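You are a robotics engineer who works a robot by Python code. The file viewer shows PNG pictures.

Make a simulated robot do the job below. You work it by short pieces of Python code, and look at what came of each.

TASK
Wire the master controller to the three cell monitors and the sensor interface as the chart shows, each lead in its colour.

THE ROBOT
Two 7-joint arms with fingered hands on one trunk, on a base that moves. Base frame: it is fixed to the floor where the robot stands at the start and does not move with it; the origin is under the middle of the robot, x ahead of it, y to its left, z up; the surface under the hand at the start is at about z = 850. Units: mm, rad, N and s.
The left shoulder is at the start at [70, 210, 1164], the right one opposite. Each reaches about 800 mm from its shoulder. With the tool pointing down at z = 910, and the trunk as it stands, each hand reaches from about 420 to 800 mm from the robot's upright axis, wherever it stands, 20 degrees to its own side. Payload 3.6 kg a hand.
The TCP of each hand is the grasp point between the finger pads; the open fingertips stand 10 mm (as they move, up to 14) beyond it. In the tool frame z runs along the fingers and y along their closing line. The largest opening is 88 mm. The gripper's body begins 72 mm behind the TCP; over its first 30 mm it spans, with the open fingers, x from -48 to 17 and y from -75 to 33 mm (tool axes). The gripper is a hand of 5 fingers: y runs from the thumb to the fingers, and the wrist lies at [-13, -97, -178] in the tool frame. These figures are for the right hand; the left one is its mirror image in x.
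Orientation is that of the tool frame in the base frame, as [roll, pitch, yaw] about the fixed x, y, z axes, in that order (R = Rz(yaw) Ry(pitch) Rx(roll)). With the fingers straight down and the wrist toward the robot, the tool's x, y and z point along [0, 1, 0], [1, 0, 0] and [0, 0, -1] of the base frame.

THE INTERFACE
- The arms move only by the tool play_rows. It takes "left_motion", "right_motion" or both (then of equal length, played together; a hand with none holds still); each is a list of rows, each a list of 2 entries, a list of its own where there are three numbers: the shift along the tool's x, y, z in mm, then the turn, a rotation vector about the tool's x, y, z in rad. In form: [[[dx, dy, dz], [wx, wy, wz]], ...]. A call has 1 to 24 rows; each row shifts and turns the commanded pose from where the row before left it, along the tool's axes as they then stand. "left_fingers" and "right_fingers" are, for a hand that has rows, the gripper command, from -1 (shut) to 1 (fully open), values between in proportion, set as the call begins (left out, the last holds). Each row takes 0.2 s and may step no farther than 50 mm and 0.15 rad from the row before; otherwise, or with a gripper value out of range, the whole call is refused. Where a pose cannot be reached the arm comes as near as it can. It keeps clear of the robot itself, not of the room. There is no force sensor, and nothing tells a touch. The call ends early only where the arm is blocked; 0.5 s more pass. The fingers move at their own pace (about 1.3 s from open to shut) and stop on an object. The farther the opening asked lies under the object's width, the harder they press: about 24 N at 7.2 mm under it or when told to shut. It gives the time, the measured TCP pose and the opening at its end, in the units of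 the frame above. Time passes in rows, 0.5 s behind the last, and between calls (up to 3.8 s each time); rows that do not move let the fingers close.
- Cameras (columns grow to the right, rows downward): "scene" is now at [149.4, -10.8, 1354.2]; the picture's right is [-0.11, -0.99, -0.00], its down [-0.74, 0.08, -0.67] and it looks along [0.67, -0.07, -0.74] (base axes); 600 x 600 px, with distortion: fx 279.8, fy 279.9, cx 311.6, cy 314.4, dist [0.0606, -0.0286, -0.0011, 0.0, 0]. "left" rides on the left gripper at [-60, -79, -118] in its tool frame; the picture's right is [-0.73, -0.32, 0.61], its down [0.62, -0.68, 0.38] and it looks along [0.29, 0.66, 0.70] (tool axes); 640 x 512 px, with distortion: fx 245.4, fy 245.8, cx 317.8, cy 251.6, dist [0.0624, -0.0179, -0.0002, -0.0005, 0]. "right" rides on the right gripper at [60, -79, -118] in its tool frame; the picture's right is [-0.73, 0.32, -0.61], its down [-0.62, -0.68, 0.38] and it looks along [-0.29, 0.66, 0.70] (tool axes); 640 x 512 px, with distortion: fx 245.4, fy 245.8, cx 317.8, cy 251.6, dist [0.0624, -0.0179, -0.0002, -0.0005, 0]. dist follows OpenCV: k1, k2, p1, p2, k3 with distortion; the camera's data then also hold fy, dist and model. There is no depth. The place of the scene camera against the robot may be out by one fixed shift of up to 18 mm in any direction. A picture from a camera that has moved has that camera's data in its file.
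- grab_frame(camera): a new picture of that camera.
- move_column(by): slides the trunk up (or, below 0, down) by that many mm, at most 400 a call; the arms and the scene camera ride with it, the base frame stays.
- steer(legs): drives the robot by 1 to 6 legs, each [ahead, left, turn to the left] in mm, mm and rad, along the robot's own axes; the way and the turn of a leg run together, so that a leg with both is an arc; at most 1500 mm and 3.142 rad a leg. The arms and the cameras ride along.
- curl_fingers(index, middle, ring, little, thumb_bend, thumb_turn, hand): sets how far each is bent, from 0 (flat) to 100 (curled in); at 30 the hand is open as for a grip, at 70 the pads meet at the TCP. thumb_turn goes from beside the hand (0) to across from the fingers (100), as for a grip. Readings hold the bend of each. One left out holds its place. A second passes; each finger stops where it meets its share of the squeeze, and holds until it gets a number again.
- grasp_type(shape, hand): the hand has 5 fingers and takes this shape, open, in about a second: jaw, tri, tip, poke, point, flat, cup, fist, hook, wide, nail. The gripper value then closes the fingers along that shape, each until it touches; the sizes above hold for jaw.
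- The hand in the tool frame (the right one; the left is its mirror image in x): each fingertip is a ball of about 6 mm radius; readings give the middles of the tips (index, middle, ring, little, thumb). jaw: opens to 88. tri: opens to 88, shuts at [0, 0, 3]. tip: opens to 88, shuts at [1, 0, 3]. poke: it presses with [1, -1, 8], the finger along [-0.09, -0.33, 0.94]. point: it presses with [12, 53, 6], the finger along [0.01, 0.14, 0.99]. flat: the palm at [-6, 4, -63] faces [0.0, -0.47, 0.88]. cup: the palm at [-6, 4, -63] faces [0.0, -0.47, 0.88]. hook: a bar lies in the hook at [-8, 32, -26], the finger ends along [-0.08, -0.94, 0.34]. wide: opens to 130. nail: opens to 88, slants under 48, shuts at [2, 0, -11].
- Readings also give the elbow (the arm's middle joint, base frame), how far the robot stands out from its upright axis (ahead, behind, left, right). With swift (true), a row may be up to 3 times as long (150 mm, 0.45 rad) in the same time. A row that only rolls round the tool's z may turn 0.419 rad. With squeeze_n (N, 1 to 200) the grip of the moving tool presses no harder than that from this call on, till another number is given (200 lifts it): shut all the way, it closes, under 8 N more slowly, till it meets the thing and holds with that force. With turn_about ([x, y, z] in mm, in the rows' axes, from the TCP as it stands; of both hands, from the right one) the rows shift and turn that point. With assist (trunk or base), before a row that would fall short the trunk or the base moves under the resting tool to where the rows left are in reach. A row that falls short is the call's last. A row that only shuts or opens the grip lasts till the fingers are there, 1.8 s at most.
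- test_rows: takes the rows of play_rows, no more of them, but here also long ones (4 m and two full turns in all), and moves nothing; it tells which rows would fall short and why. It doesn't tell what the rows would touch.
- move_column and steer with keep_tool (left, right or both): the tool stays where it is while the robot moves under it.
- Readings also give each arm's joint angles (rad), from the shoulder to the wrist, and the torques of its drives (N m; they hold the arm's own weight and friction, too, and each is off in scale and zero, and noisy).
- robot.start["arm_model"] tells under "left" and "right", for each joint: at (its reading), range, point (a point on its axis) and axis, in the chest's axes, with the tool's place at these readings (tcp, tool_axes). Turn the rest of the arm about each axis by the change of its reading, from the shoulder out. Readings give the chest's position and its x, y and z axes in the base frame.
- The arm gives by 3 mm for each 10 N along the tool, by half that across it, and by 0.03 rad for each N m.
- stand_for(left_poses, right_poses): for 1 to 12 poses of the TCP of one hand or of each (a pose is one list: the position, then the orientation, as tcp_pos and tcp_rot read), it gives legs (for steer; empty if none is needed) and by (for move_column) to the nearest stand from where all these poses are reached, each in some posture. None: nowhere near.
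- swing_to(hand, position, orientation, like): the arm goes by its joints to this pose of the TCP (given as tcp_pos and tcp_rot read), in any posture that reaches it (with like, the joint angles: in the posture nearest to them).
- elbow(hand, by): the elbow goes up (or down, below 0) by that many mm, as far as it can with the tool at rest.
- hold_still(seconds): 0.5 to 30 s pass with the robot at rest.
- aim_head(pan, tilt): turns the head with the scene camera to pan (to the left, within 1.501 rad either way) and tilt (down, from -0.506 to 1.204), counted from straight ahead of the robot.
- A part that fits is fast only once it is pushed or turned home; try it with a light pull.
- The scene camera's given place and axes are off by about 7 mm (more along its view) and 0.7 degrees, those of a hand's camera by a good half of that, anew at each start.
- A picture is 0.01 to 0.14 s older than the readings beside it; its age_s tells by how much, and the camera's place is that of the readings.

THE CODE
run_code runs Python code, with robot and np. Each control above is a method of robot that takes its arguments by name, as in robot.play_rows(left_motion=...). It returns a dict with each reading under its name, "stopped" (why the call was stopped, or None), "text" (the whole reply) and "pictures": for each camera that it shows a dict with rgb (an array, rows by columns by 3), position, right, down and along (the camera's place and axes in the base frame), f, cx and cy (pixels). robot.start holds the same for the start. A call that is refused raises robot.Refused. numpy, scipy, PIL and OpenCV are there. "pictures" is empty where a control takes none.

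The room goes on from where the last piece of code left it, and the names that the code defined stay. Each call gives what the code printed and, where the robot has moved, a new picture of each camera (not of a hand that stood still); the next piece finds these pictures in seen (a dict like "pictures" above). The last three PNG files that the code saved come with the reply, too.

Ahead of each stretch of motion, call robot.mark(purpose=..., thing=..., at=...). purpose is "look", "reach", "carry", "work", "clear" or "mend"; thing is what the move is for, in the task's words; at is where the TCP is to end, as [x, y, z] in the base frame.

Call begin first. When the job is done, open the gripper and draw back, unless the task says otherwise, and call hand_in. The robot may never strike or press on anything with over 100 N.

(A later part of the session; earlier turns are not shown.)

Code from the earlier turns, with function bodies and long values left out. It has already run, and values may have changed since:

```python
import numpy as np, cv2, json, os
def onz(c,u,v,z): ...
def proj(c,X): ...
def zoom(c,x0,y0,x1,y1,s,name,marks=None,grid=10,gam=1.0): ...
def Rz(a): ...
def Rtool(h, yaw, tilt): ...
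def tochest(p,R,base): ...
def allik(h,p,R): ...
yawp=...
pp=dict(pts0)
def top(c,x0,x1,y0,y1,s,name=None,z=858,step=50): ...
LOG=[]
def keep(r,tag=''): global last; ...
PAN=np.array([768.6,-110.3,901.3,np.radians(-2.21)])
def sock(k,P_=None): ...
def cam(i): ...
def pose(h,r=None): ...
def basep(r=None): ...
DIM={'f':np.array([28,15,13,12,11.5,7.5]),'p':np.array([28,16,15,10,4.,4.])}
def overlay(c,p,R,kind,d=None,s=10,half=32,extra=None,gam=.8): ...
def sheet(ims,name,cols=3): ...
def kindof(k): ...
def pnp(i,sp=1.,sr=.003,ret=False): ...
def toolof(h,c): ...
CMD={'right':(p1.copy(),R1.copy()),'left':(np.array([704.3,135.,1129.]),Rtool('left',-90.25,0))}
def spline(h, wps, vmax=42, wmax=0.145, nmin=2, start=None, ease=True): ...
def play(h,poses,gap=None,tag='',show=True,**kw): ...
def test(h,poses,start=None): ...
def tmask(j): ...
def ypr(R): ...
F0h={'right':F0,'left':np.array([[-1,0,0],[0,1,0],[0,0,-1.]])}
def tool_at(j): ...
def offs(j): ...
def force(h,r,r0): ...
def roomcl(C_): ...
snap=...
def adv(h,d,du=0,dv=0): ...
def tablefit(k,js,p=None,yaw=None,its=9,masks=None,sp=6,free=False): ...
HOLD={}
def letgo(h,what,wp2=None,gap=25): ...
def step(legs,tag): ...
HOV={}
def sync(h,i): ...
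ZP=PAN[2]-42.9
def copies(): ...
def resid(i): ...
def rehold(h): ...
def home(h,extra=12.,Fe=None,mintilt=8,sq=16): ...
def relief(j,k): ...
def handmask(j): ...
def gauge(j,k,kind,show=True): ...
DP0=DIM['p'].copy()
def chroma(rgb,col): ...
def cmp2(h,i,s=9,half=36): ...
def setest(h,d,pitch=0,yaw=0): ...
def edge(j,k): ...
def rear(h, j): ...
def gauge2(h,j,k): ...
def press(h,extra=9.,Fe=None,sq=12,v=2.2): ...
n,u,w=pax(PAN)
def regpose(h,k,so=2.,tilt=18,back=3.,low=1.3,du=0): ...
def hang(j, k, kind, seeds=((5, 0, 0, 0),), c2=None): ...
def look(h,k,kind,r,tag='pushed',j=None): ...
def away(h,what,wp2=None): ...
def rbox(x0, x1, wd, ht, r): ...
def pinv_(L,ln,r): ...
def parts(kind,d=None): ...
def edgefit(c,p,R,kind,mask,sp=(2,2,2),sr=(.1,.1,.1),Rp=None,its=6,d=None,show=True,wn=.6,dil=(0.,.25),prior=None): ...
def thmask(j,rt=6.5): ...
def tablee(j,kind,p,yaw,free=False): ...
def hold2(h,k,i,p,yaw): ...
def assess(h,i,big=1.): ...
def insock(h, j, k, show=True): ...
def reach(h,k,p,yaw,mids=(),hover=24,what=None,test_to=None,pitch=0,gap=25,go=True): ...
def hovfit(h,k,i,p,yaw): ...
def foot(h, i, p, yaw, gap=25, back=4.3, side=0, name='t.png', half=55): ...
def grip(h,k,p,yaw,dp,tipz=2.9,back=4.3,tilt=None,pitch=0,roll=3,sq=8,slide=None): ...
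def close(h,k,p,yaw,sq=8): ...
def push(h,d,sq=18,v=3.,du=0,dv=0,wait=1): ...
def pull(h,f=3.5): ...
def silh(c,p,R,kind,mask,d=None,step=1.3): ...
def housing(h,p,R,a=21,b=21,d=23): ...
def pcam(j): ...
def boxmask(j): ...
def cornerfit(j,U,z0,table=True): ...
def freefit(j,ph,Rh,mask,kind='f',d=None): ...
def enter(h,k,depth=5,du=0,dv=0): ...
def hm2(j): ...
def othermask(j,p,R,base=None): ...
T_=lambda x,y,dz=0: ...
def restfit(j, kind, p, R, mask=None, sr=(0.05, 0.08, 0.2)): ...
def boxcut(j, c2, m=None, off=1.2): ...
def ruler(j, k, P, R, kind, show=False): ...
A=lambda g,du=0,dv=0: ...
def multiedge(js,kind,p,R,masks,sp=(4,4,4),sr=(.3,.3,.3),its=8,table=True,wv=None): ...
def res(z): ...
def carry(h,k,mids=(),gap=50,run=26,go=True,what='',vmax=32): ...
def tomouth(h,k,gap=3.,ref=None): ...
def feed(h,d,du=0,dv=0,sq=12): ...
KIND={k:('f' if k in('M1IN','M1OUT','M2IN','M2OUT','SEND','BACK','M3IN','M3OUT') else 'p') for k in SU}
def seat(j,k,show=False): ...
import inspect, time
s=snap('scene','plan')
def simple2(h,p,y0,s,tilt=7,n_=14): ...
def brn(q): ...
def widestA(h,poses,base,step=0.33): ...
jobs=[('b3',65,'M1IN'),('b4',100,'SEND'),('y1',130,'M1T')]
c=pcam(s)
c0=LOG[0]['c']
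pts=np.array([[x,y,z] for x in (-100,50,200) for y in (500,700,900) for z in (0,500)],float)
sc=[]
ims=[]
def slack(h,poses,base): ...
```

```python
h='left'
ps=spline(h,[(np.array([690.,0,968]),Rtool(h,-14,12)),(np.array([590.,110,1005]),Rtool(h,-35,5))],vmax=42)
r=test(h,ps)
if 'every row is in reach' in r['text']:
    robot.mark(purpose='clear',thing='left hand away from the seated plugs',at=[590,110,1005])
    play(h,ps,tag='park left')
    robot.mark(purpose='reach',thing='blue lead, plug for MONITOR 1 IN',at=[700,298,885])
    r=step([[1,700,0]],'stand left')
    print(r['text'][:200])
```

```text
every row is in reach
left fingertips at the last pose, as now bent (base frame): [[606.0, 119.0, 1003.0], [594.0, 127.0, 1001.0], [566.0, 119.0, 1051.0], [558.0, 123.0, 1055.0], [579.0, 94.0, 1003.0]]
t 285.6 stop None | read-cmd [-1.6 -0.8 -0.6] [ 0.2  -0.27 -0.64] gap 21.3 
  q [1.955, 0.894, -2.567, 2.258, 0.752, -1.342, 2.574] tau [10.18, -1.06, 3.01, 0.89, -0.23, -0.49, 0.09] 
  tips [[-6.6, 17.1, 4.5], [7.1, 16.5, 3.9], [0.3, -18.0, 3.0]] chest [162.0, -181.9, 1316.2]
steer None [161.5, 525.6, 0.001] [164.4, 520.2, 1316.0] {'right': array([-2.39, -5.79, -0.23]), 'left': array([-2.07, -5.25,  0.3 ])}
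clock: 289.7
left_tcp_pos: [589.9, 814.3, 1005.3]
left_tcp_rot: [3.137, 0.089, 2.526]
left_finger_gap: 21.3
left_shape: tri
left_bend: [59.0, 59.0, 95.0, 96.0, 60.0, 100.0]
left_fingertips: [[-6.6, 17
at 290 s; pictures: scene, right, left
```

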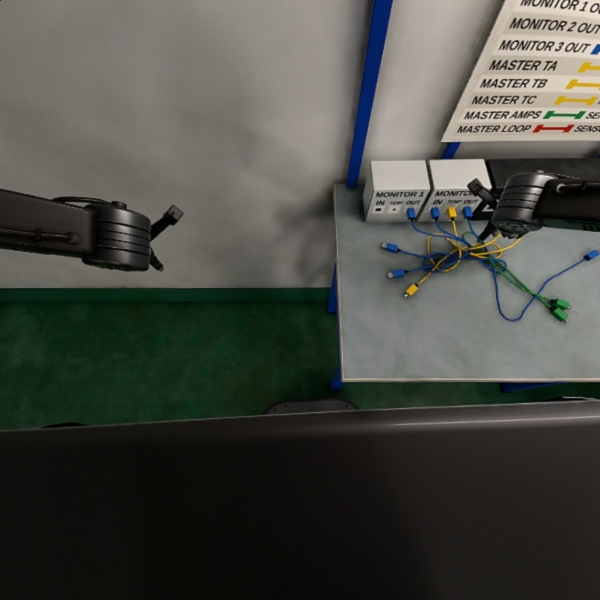

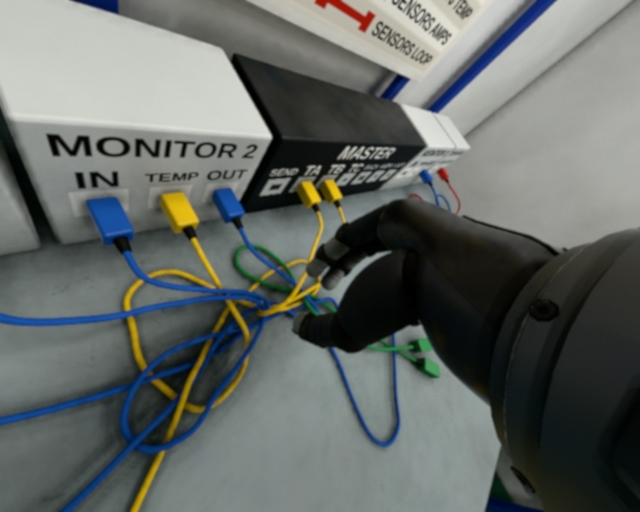

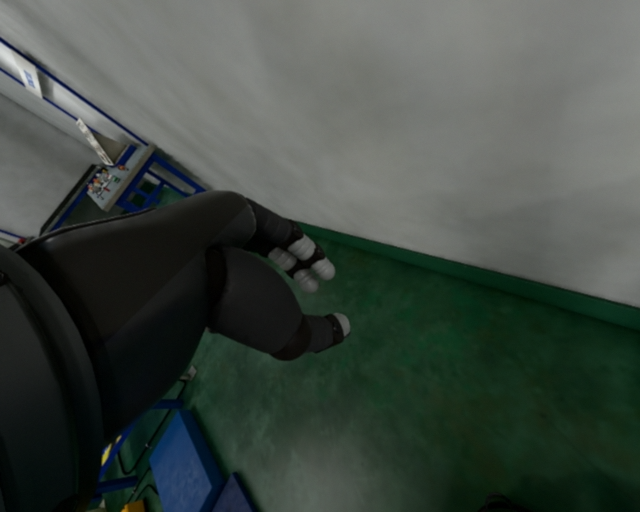

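```python
h='right'
i=snap('right','stand left');s=snap('scene','stand left')
print(len(LOG[i].get('det',{})),len(LOG[i].get('lm',{})),len(LOG[s].get('det',{})),len(LOG[s].get('lm',{})))
print(offs(i),pnp(i,.5,.0012)[1:]);print(pose('right')[0],CMD['right'][0],tool_at(i)[0])
top(pcam(s),470,800,-120,380,3.4,'t.png');
zoom(LOG[i]['c'],0,200,400,512,4,'a.png',gam=.8);
```

```text
4 17 2 24
(array([-2.78, -5.64, -0.69]), array([[ 1.,  0.,  0.],
       [-0.,  1., -0.],
       [-0.,  0.,  1.]])) (np.float64(0.1), 21)
[656.8 119.8 956.9] [659.19 125.59 957.13] [656.41 119.95 956.44]
at 290 s; pictures: t.png, a.png
```

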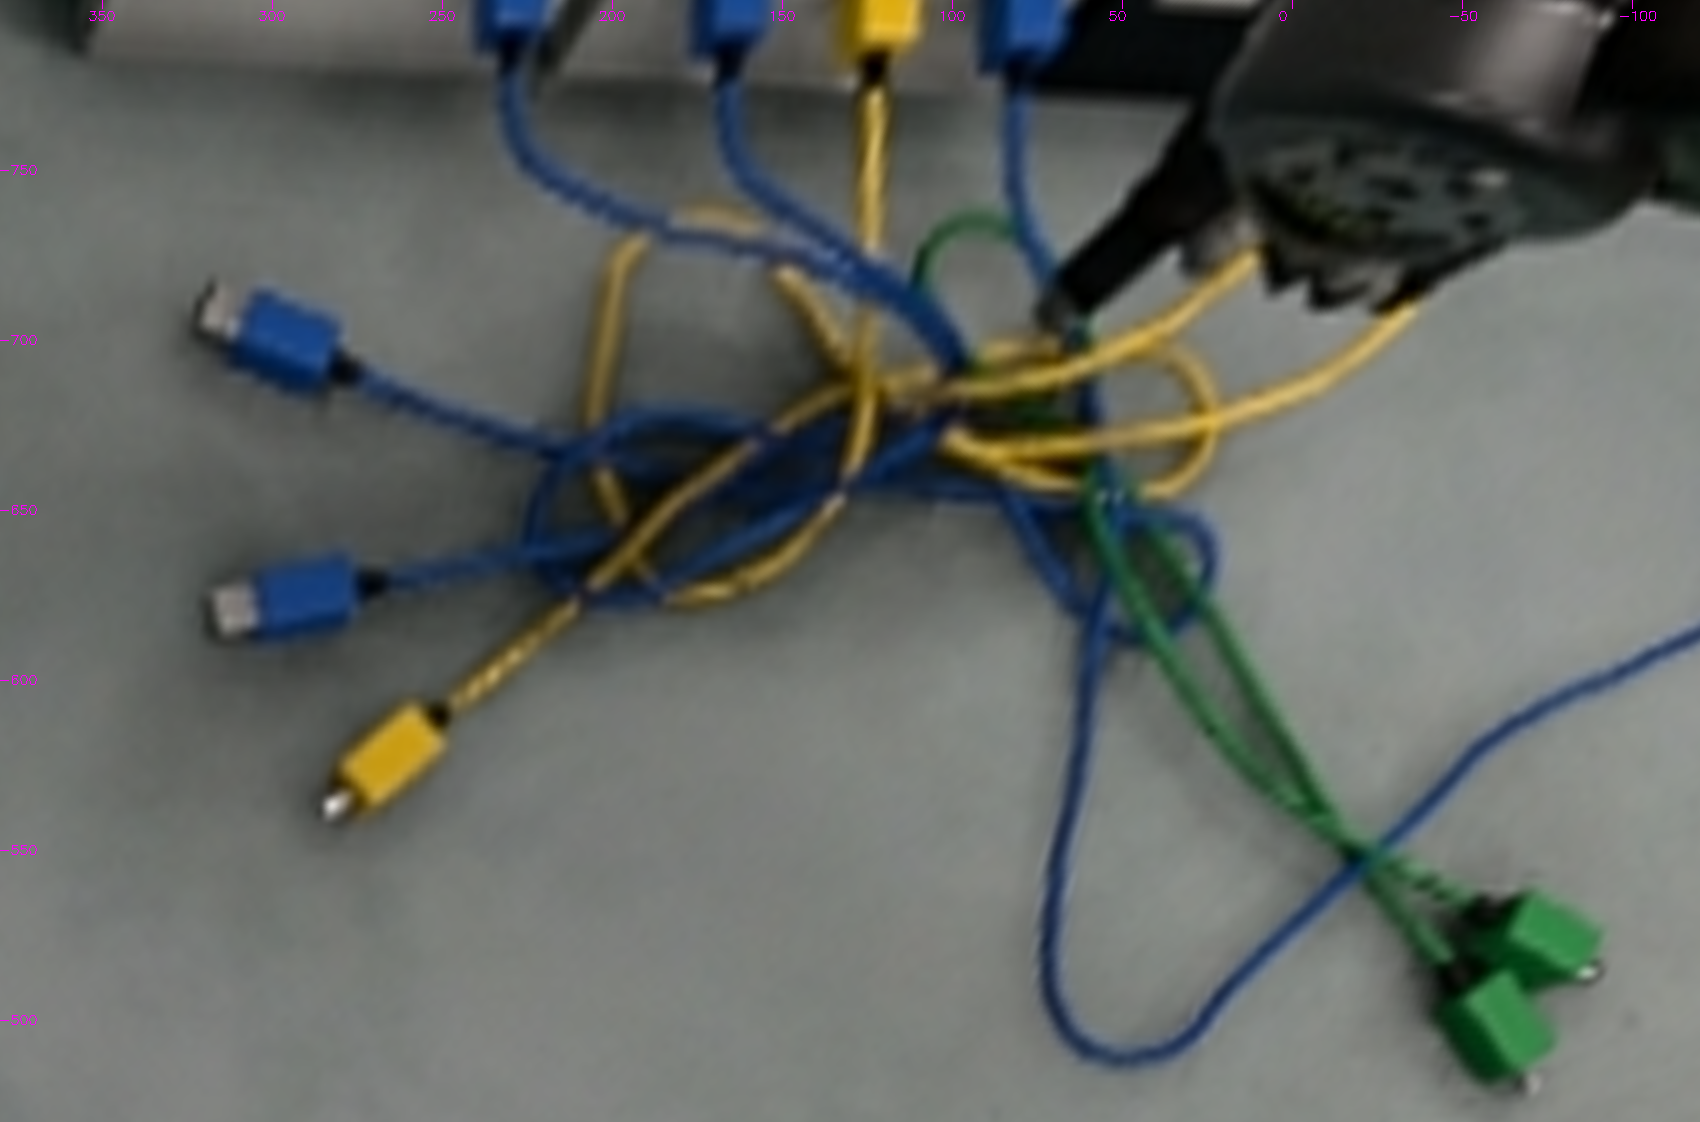

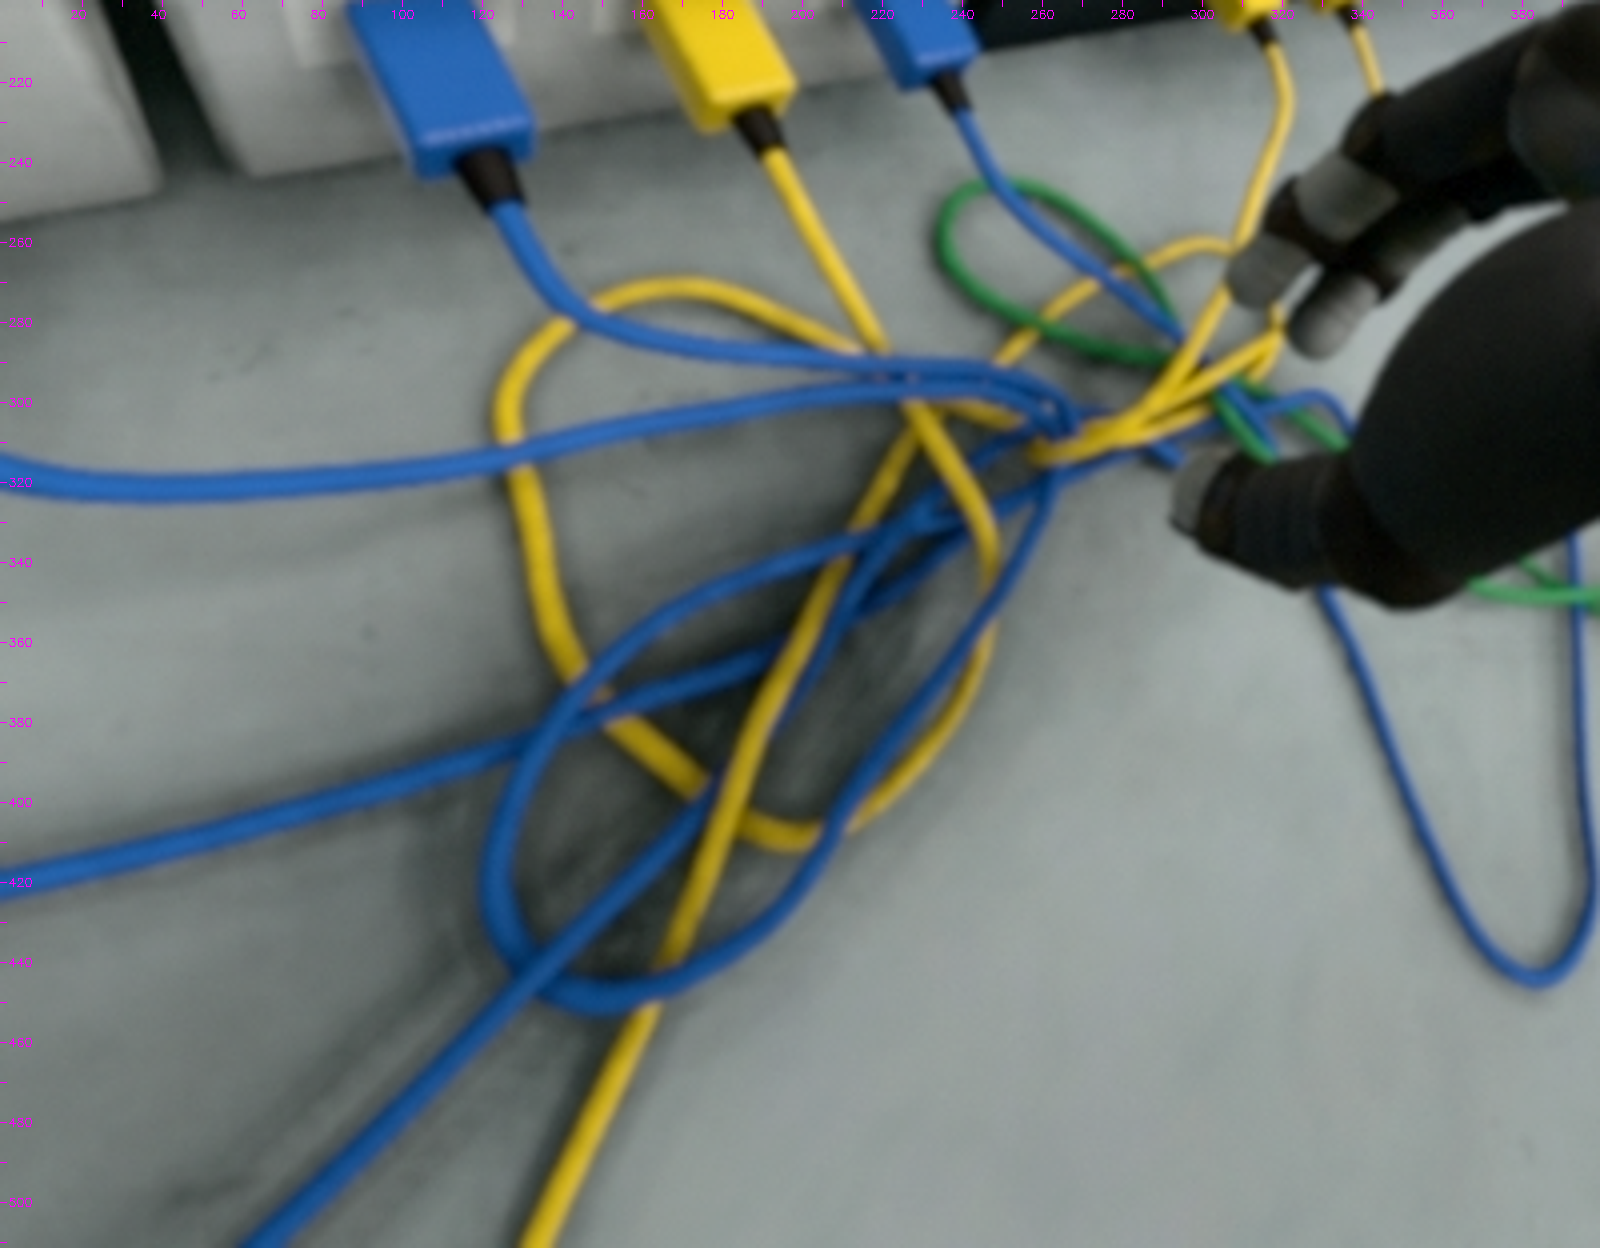

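```python
sync('right',i);CMD['left']=pose('left')
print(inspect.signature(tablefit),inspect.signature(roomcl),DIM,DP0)
ims=[]
for k,p,yw in (('b3',(700,297),68),('b4',(624,291),99),('y1',(577,265),130)):
    pw,Rw,V=tablefit(k,(s,),p=np.r_[p,ZP],yaw=yw);print(k,pw,ypr(Rw));pp[k]=pw;yawp[k]=ypr(Rw)[0]
    ims.append(overlay(pcam(s),pw,Rw,kindof(k),s=12,half=18))
sheet(ims,'a.png')
reach('right','b3',pp['b3'],yawp['b3'],mids=[(672,240,935,.7)],what='blue lead, plug for MONITOR 1 IN',test_to='M1IN',gap=24,go=False)
```

```text
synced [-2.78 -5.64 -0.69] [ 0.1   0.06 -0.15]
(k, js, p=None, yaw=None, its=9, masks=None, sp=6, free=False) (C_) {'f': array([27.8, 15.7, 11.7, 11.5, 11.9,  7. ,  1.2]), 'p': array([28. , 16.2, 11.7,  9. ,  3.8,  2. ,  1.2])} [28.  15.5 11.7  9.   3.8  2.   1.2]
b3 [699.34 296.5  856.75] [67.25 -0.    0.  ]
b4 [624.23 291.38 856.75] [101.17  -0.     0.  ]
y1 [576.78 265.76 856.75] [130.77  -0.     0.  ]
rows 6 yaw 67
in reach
at 290 s; pictures: scene, a.png
```

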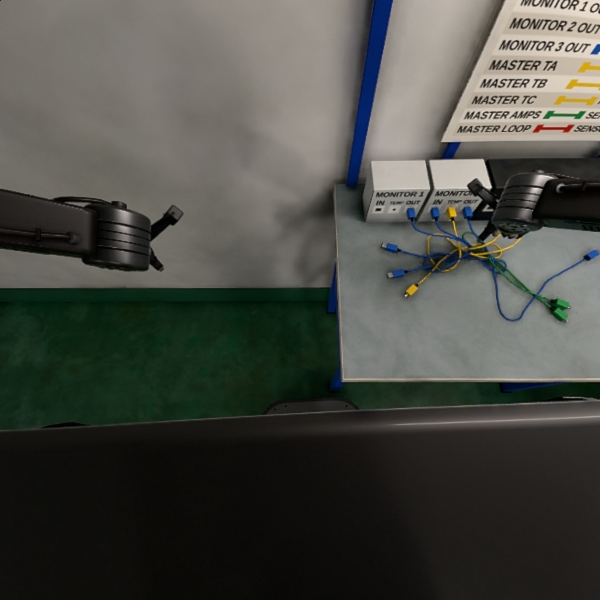

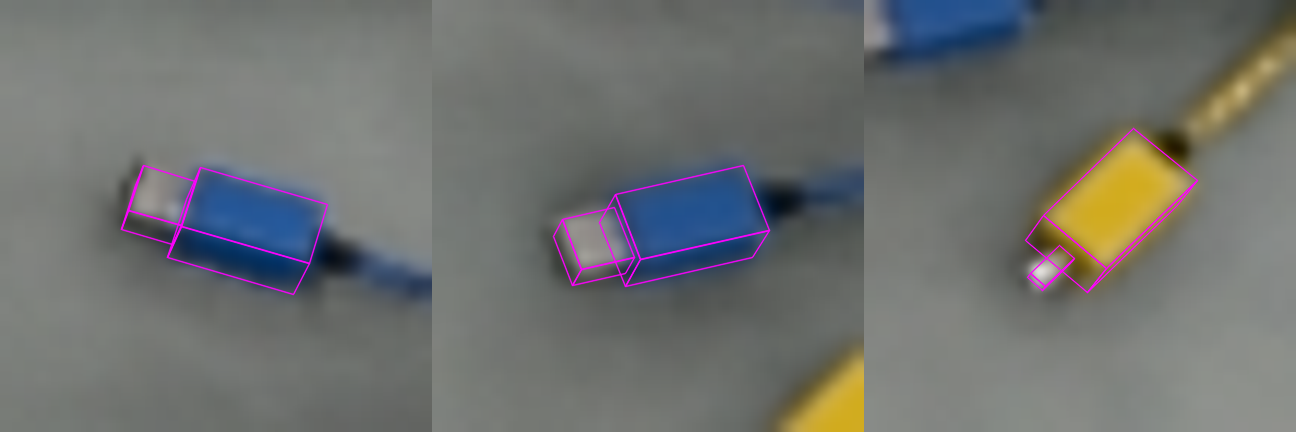

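```python
reach('right','b3',pp['b3'],yawp['b3'],mids=[(678,245,930,.75)],what='blue lead, plug for MONITOR 1 IN',test_to='M1IN',gap=24)
print(HOV['right'])
foot('right',HOV['right']['i'],HOV['right']['p'],HOV['right']['yaw'],24)
```

```text
rows 6 yaw 67
t 292.1 stop None | read-cmd [-0.14  2.29 -1.02] [-0.21  0.12 -0.21] gap 24.3 
  q [1.34, 0.757, -2.117, 1.672, 0.429, -0.908, 2.047] tau [12.04, 2.33, 5.23, 0.48, -0.41, -0.01, 0.04] 
  tips [[6.9, 17.6, 4.1], [-6.6, 18.2, 2.9], [0.5, -18.3, 1.1]] chest [165.1, 521.9, 1317.6]
first [700.16 296.56 856.75] [66.95 -0.    0.  ]
plug [700.12 296.86 856.75] [65.51  0.    0.  ] rms 0.52 dil 0.26 arm offset [ 0.83  1.93 -0.67] (np.float64(0.06), 12)
{'k': 'b3', 'i': 156, 'p': array([700.12, 296.86, 856.75]), 'yaw': np.float64(65.51293247870275), 'dp': array([ 0.83,  1.93, -0.67])}
at 292 s; pictures: scene, right, a.png, t.png
```

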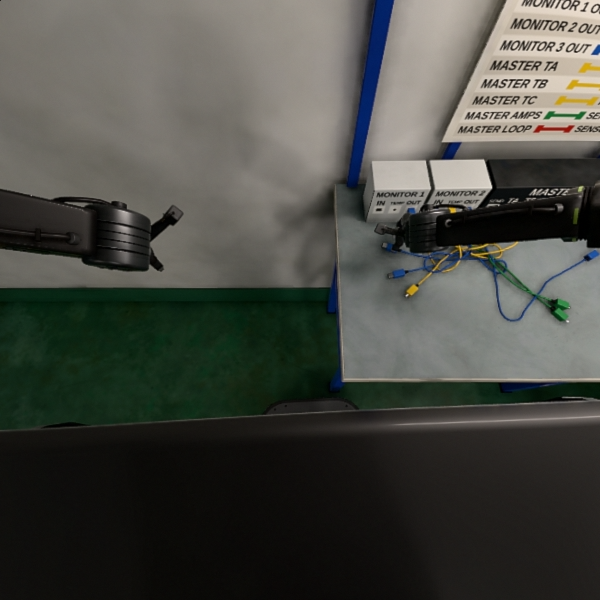

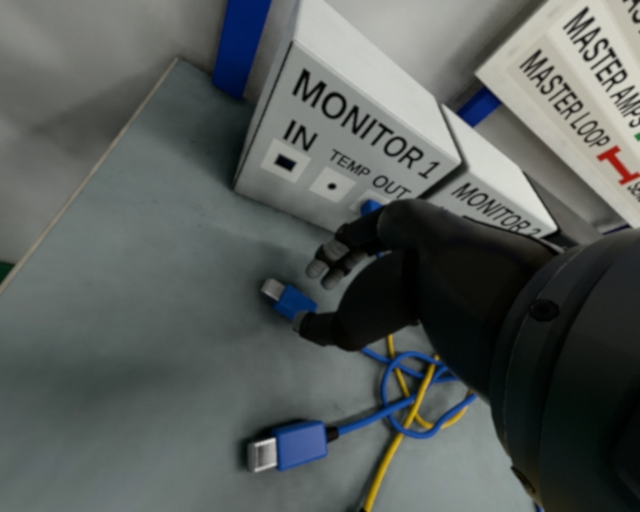

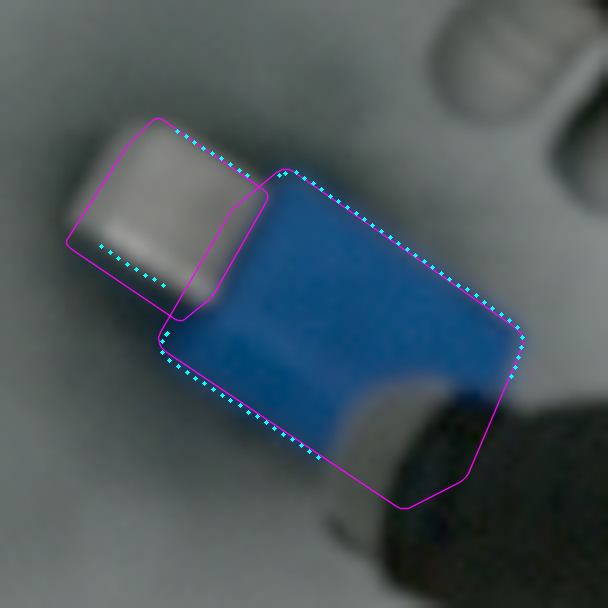

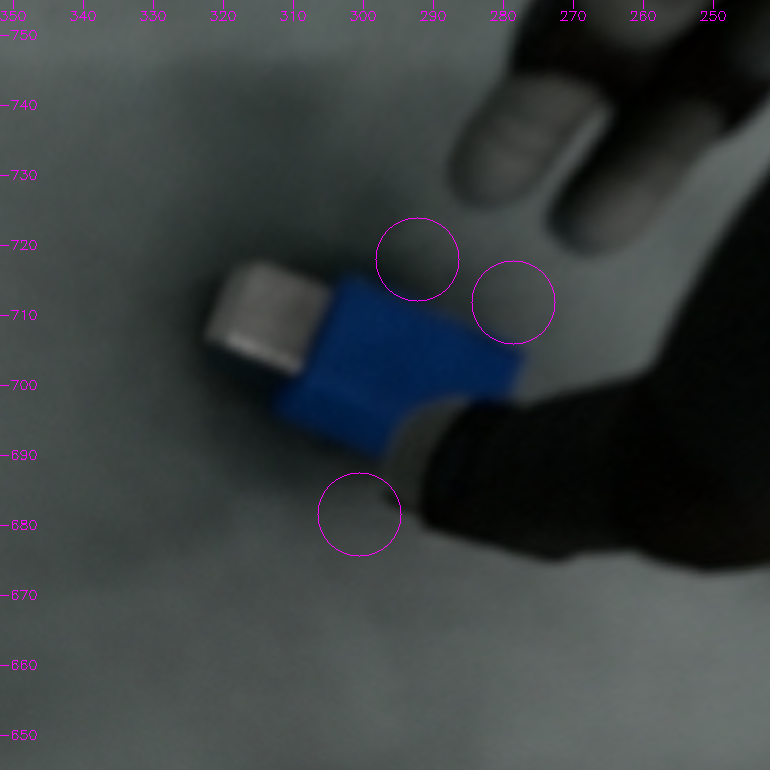

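```python
H=HOV['right'];i=grip('right','b3',H['p'],66.2,H['dp'])
```

```text
F [-0.48 -0.29 -1.57]
t 294.7 stop None | read-cmd [0.33 0.36 1.41] [-0.01  0.3   0.3 ] gap 10.5 
  q [1.283, 0.728, -2.129, 1.628, 0.316, -0.923, 2.15] tau [11.3, 1.82, 4.64, 0.56, -0.36, -0.24, 0.06] 
  tips [[7.3, 10.2, 2.7], [-8.4, 10.7, 3.6], [0.5, -14.1, 3.2]] chest [163.4, 522.5, 1314.4]
  F [-0.25 -0.54  1.67]
closed: tool-cmd [0.27 0.95 0.38] in hand [ 4.74 -1.76  4.45] [ 3.05 -6.73  3.12] rms 0.24 dil 0.27 tips in plug [[1.7, -12.0, 2.6], [-13.8, -11.8, -0.1], [-3.7, 12.6, 0.1]]
at 295 s; pictures: scene, right, a.png
```

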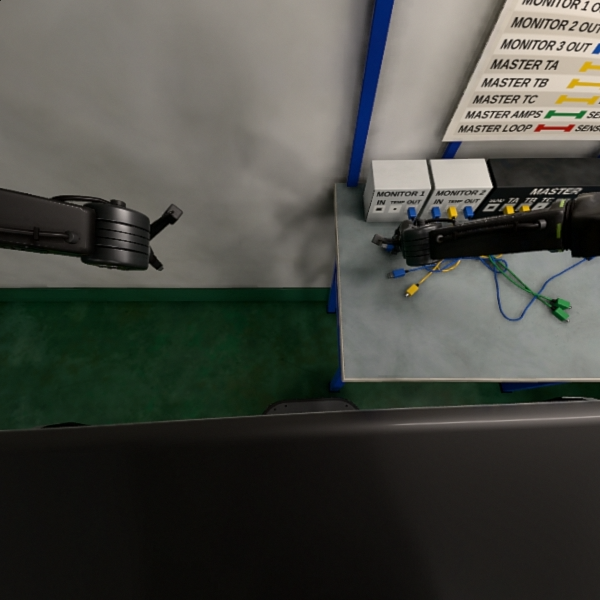

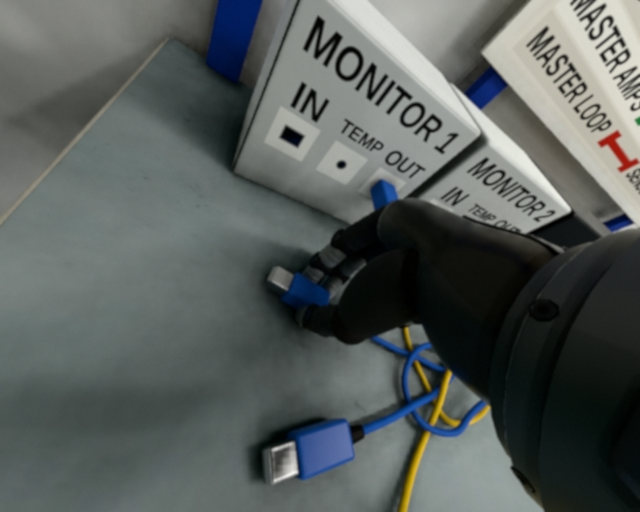

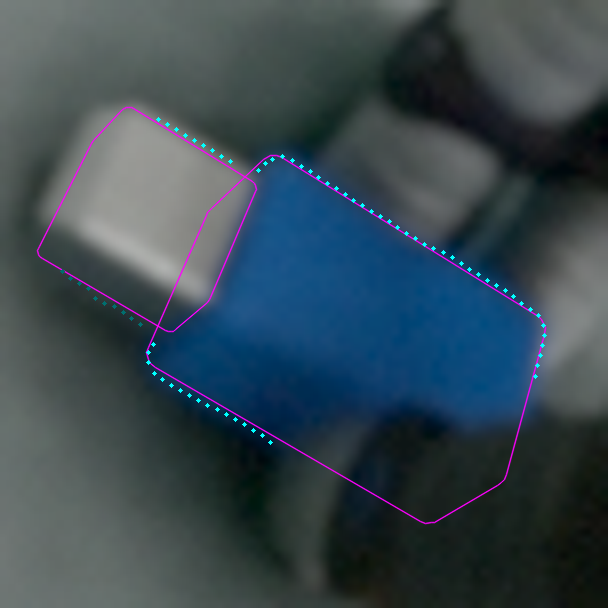

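```python
i=carry('right','M1IN',mids=[(683,318,898,.55)],what='blue lead to MONITOR 1 IN')
a=assess('right',i)
```

```text
rows 13
t 298.1 stop None | read-cmd [-0.55  1.29  1.12] [ 0.1  -0.07  0.17] gap 9.1 
  q [1.499, 0.176, -2.358, 1.218, 1.408, -1.405, 2.871] tau [15.91, 0.76, 4.2, -0.81, -0.24, -0.31, 0.13] 
  tips [[8.4, 9.6, 4.4], [-6.5, 11.1, 3.2], [0.5, -14.1, 3.2]] chest [165.3, 522.7, 1315.0]
in hand [ 4.09 -1.83  4.7 ] [ 5.87 -8.79  3.6 ] tip change [-0.87 -1.3   1.16] rms 0.29 dil 0.19 tips [[3.0, -11.7, 1.5], [-11.9, -11.8, 0.4], [-2.5, 12.6, 0.3]] 
 arm offset [ 0.94  0.9  -0.19] [ 0.01 -0.06  0.14] (np.float64(0.18), 9)
at 298 s; pictures: scene, right, a.png
```

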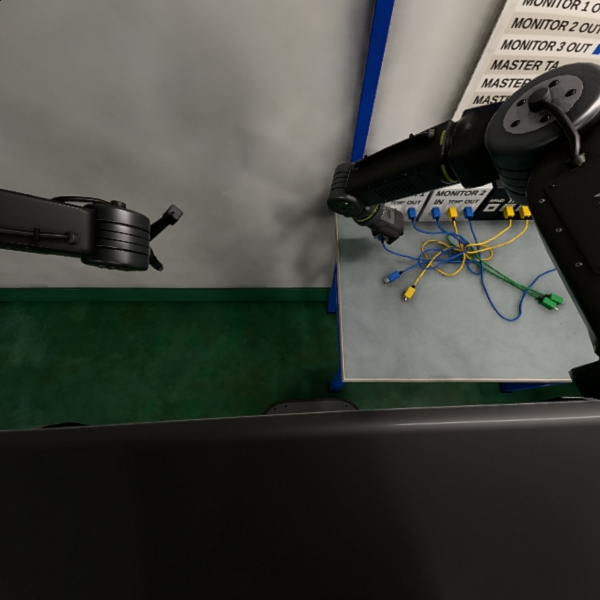

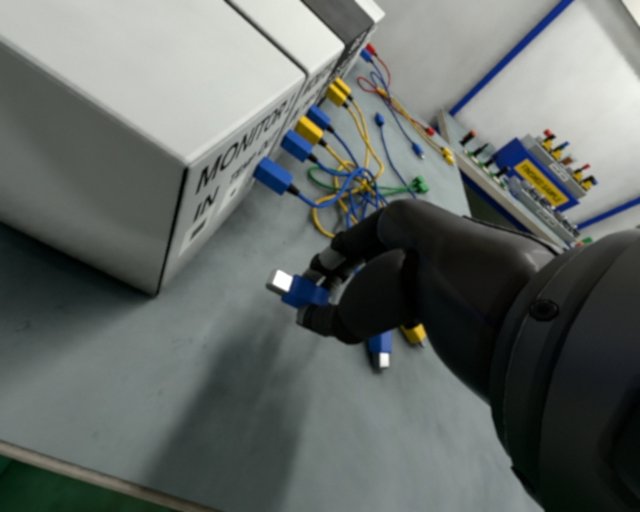

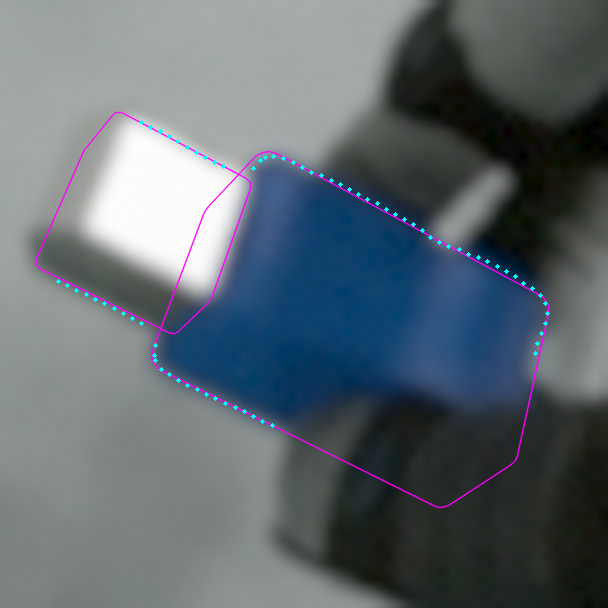

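```python
h='right';H=HOLD[h]
print(ypr(F0h[h].T@H['est'][1]))
setest(h,(-.8,-1.55,.9),pitch=-1.4,yaw=3.2)
def refplug(i,k):
    R0=Rz(PAN[3]);m=(thmask(i,9)*(handmask(i)>0)).astype(np.uint8)
    P,R,I=edgefit(pcam(i),sock(k)-n*14.2,R0,KIND[k],m,sp=(1.,.5,.3),sr=(.07 if KIND[k]=='p' else .03,.025,.04),Rp=R0,wn=0,dil=(.3,.15),its=8)
    print('ref',k,(P-sock(k))@np.array([n,u,w]).T,ypr(R0.T@R),'rms %.2f n %d'%(I['rms'],I['n']));return (k,P,R,KIND[k])
ref=refplug(i,'M1OUT')
e=tomouth(h,'M1IN',3.,ref=ref)
```

```text
[ 5.87 -8.79  3.6 ]
tip [29.13 -4.65  8.33] [ 6.36 -7.94  3.5 ]
ref M1OUT [-13.51   0.52   0.21] [ 0.62 -0.54 -0.07] rms 0.26 n 84
mouth M1IN M1OUT seen off by [-0.26  0.01 -0.  ] rms 0.24 n 16 tool-cmd [-0.33  1.41  0.03]
offset cam [-0.59  1.41  0.03] read [ 0.35  1.1  -0.3 ] assumed [ 0.94  0.9  -0.19]
moved in pinch [ 0.4  -0.08  0.05] [-0.11  0.02 -0.02] 37
tip n,u,w [-4.18 -0.28  0.29] ypr [-0.31  0.12 -0.17]
at 300 s; pictures: scene, right, a.png
```

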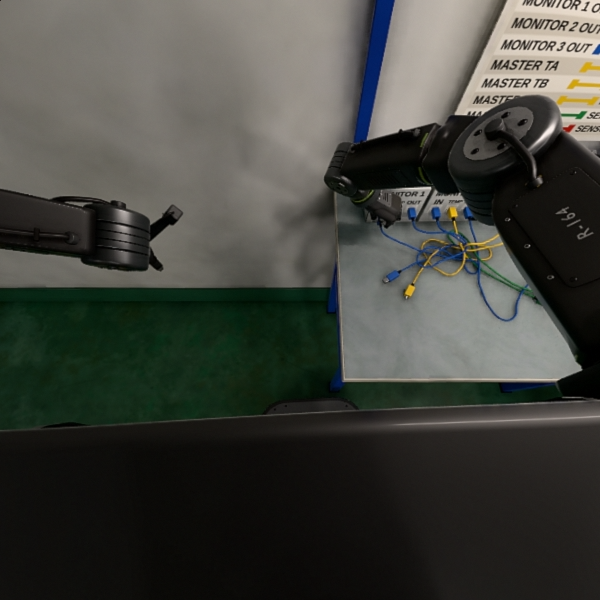

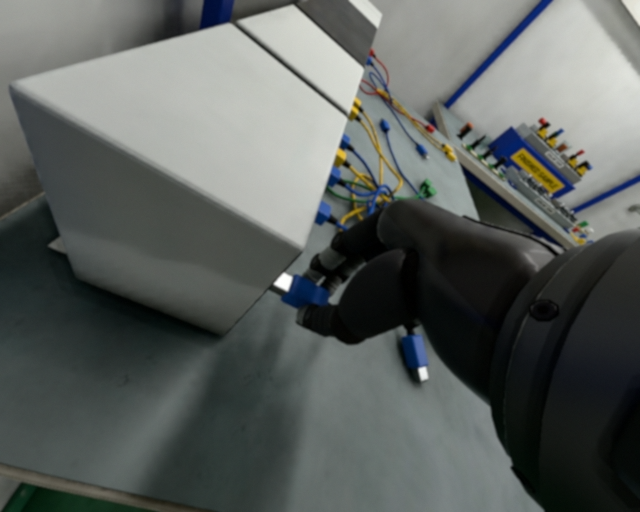

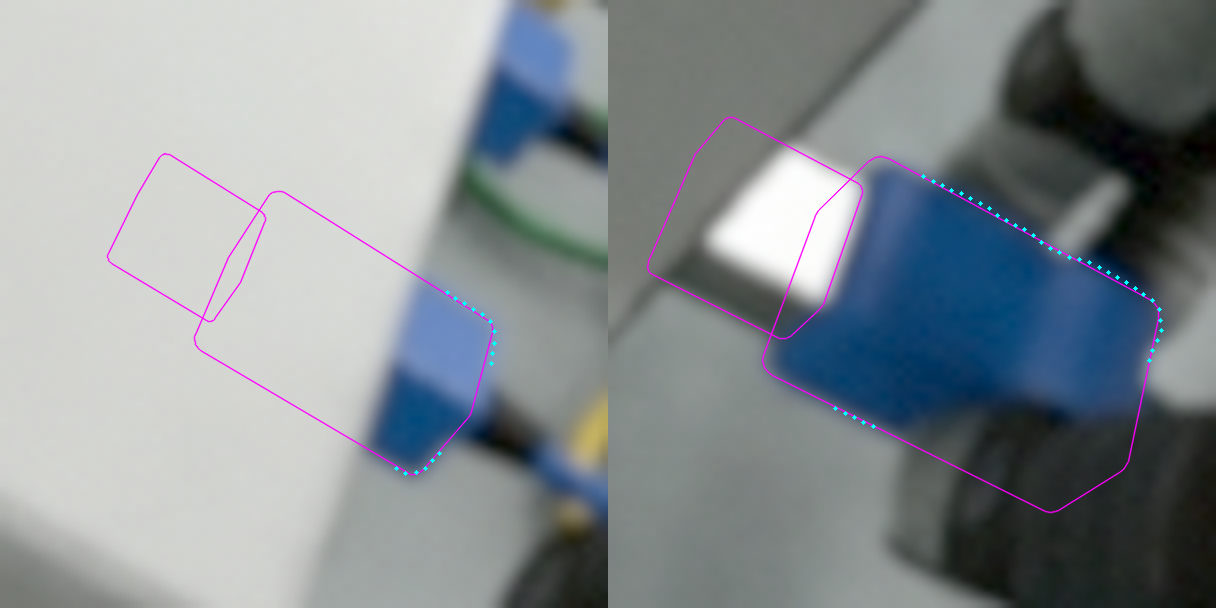

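```python
j=feed('right',7.2,.45,-.15)
```

```text
t 301.3 stop None | read-cmd [-0.42  1.25 -0.65] [-0.14 -0.08 -0.11] gap 8.8 
  q [1.395, 0.075, -2.304, 0.82, 1.442, -1.417, 2.67] tau [17.86, -1.14, 3.85, -3.13, -0.77, 0.18, 0.18] 
  tips [[7.8, 9.7, 2.1], [-7.5, 11.3, 2.7], [-1.8, -12.7, 2.5]] chest [165.0, 522.6, 1314.9]
F [3.42 0.61 1.05]
tcp-panel 28.2 edge 0.1 | stands out 9.8 (sd 0.4) moved in pinch [-0.4  0.  -0. ] turn [ 0.3 -0.3 -0. ] | u,w 0.8 -0.8 rms 0.21 n 18
at 301 s; pictures: scene, right, a.png
```

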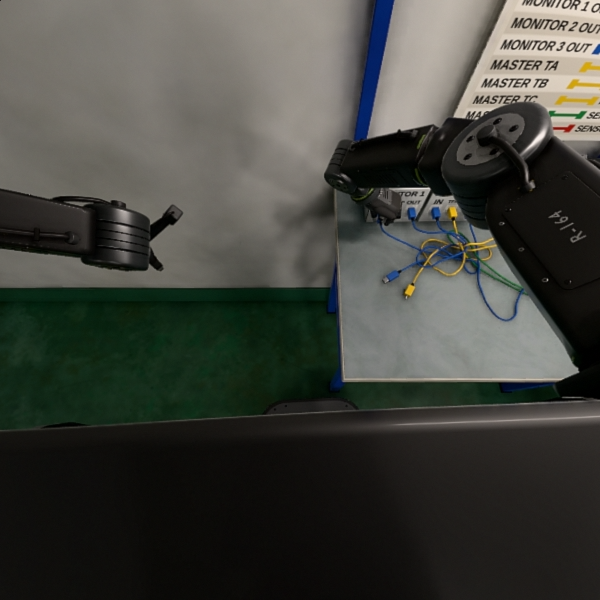

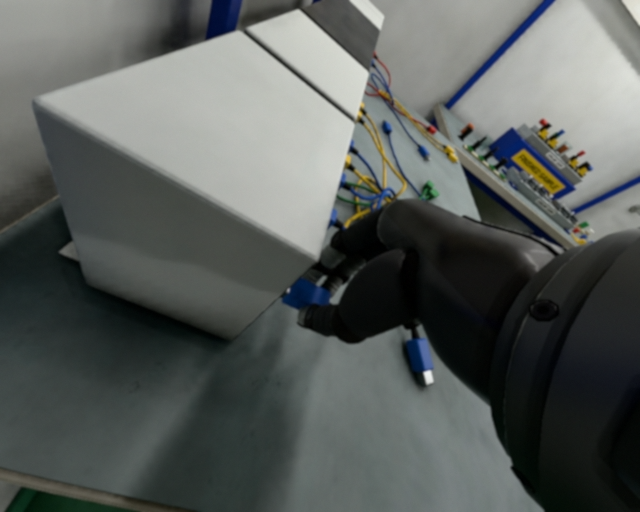

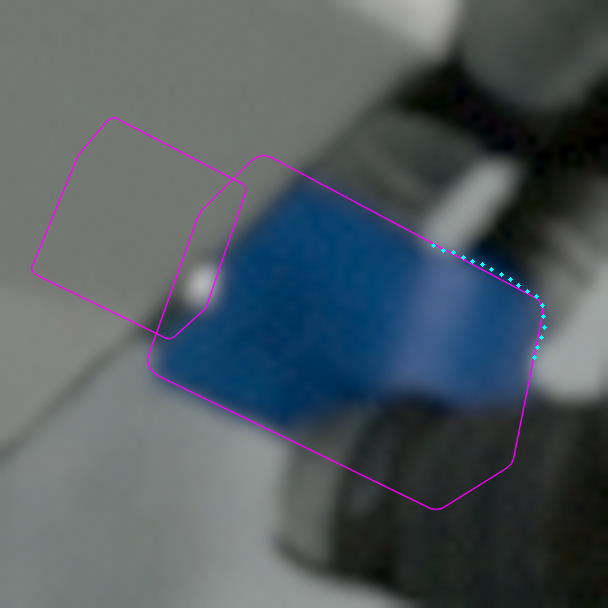

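```python
print(edge(j-1,'M1IN')[1],edge(j,'M1IN')[1],toolof('right',cam(j-1))[0],toolof('right',cam(j))[0],LOG[j-1]['r']['right_tcp_pos'],LOG[j]['r']['right_tcp_pos'])
test('right',[adv('right',d) for d in (6,12,17,21)]);
for a,e_ in enumerate(LOG):
    if e_.get('tag','').startswith(('entered','pushed')) and e_['cam']!='scene':
        k=e_['tag'].split()[1]
        if KIND.get(k)=='f': print(a,e_['tag'],e_['cam'],'cmd-panel %.1f'%((sock(k)-e_['cmd'][e_['cam']][0])@n),'read-panel %.1f'%((sock(k)-np.array(e_['r'][e_['cam']+'_tcp_pos']))@n))
```

```text
0.7999999999999723 0.09999999999997478 [751.46 330.11 904.13] [757.95 328.58 903.15] [752.4, 329.8, 903.8] [758.8, 329.2, 903.3]
every row is in reach
right fingertips at the last pose, as now bent (base frame): [[787.0, 318.0, 903.0], [771.0, 318.0, 900.0], [753.0, 338.0, 955.0], [742.0, 341.0, 959.0], [781.0, 341.0, 900.0]]
103 entered M2IN left cmd-panel 25.5 read-panel 22.8
104 pushed M2IN left cmd-panel 11.0 read-panel 13.0
113 entered M1OUT left cmd-panel 24.7 read-panel 23.3
124 entered M1OUT left cmd-panel 26.6 read-panel 28.2
125 pushed M1OUT left cmd-panel 10.6 read-panel 14.7
160 entered M1IN right cmd-panel 27.0 read-panel 27.5
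at 301 s; pictures: scene
```

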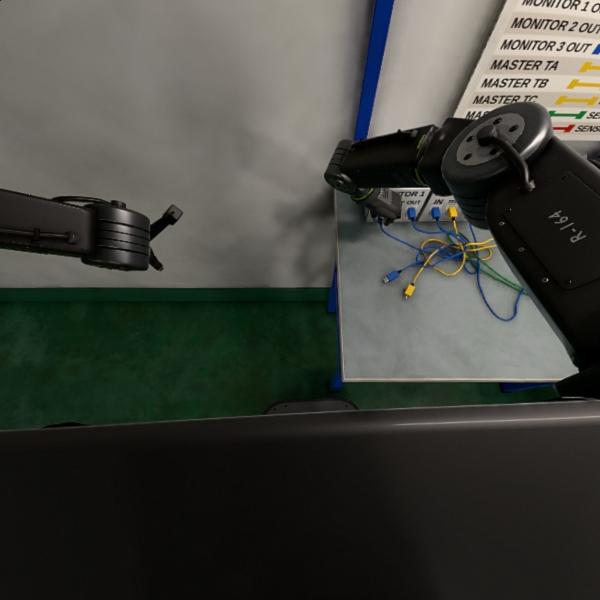

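```python
h='right';H=HOLD[h]
def push2(h,d1,d2,sq=18,fmax=7.5):
    H=HOLD[h];k=H['sock'];T0=np.array(last[h+'_fingertips'])
    r=play(h,[CMD[h]]+spline(h,[adv(h,d1)],vmax=2.5,nmin=2),gap=0,squeeze_n=sq,tag='half '+k,show=False);F=force(h,r,H['r0']);print('half F',F)
    if F[0]>fmax:
        j=snap(h,'half '+k,lm=False,free=False);H['so']=insock(h,j,k);return None
    return push(h,d2,sq=sq,wait=0)
o=push2(h,4,13)
```

```text
half F [ 4.53 -0.7  -0.24]
t 304.2 stop None | read-cmd [-4.61  2.26 -0.05] [-0.24  0.05 -0.13] gap 7.6 
  q [1.339, 0.014, -2.285, 0.628, 1.45, -1.415, 2.555] tau [21.28, -0.29, 2.98, -5.16, -2.1, 1.71, 0.45] 
  tips [[5.2, 8.9, 3.5], [-7.9, 10.8, 2.0], [-3.3, -13.1, 1.7]] chest [161.9, 523.0, 1314.6]
F [13.96 -0.73 -0.99] tcp-panel 14.4, would stand out -4.5 without slip; tips flexed 2.3
at 304 s; pictures: scene, right
```

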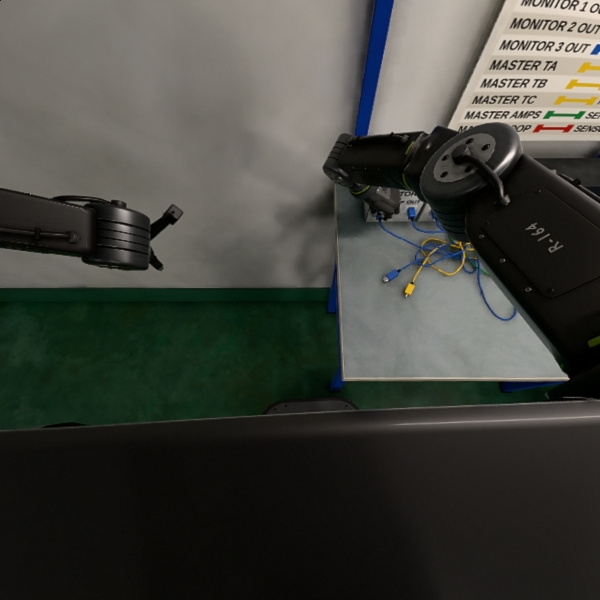

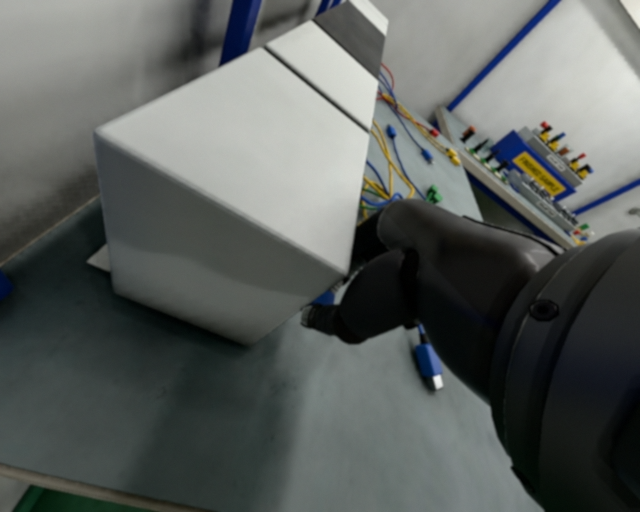

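```python
F=pull(h,4.)
if F[0]<-1.5:
    i=letgo(h,'blue lead at MONITOR 1 IN',wp2=[(np.array([685.,312,945]),Rtool(h,28,6))],gap=23)
    r_=seat(i,'M1IN',True);print(r_[0],r_[2],r_[1]['rms']);r2=seat(i,'M1OUT',True);print(r2 and r2[0])
    sheet([r_[1]['im']],'a.png')
```

```text
t 305.4 stop None | read-cmd [ 3.06  2.44 -0.55] [-0.15 -0.13  0.17] gap 7.5 
  q [1.37, 0.049, -2.286, 0.733, 1.435, -1.417, 2.618] tau [15.45, 0.32, 2.78, -1.32, 0.09, -0.7, 0.14] 
  tips [[6.8, 9.3, 4.3], [-7.9, 10.8, 2.0], [-1.1, -12.3, 2.7]] chest [165.7, 523.8, 1315.1]
pull F [-2.54 -1.02 -0.26]
-0.6156047630638551 [ 0.44 -0.49 -1.09] 0.2323840879375713
-0.7140619047921978
at 309 s; pictures: scene, right, a.png
```

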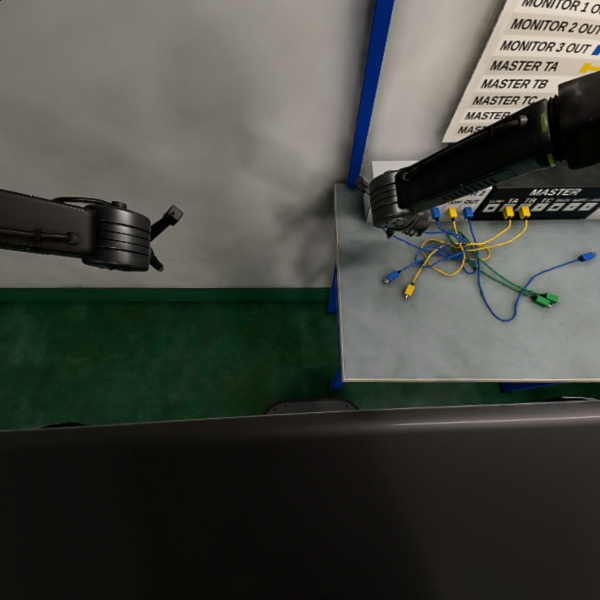

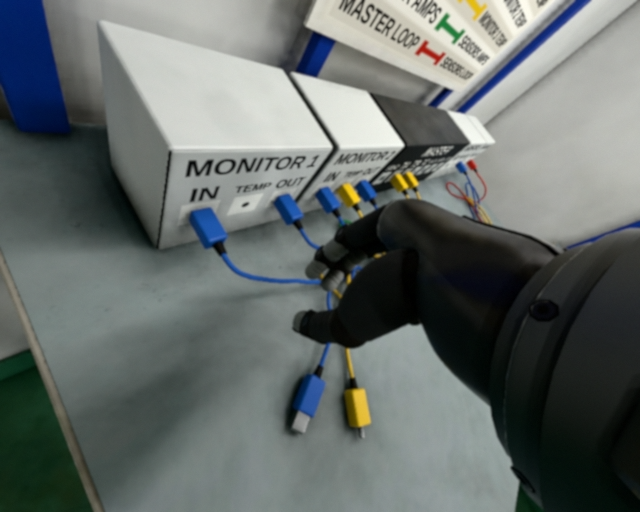

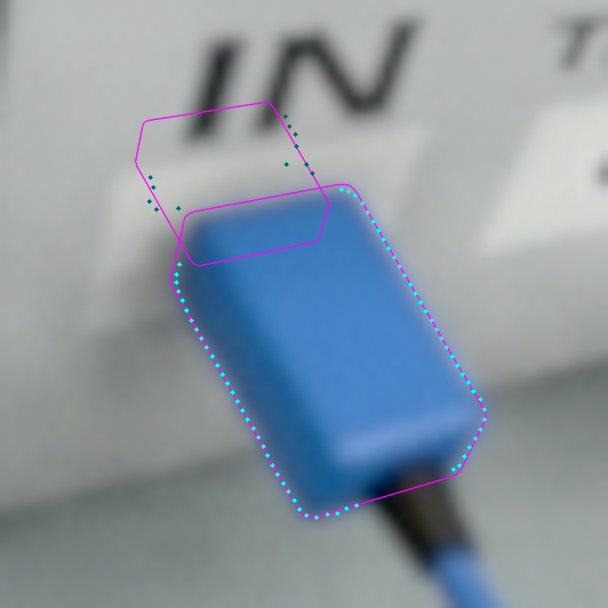

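```python
s=snap('scene','after M1IN')
top(pcam(s),470,800,-120,380,3.4,'t.png');
ims=[]
for k,p,yw in (('y1',(573,268),140),('b4',(617,293),115)):
    pw,Rw,V=tablefit(k,(s,i),p=np.r_[p,ZP],yaw=yw);print(k,pw,ypr(Rw))
    pw,Rw,I=tablee(i,kindof(k),pw,ypr(Rw)[0]);print(k,pw,ypr(Rw),I['rms']);pp[k]=pw;yawp[k]=ypr(Rw)[0];ims.append(I['im'])
sheet(ims,'a.png')
reach('right','y1',pp['y1'],yawp['y1'],mids=[(610,280,925,.7)],what='yellow lead, plug for MONITOR 1 TEMP',test_to='M1T',gap=24,go=False)
```

```text
y1 [572.32 267.49 856.75] [143.01  -0.     0.  ]
y1 [571.46 266.16 856.75] [148.36   0.    -0.  ] 0.29509651545786036
b4 [620.36 295.84 856.75] [117.78  -0.     0.  ]
b4 [622.99 295.79 856.75] [124.56   0.     0.  ] 0.3589984180904036
rows 16 yaw 148
15 right hand would fall short: row 7 (row 7: joint 3 at its end (1 is at the shoulder); short by 9.0 mm and 0.087 rad; another posture of the arm reaches the last pose; with assist the robot looks for a place from which the rows are in reach)
right fingertips at the last pose, as now bent (base frame): [[783.0, 271.0, 901.0], [769.0, 273.0, 900.0], [752.0, 300.0, 946.0], [742.0, 302.0, 951.0], [780.0, 307.0, 900.0]]
at 309 s; pictures: scene, t.png, a.png
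```

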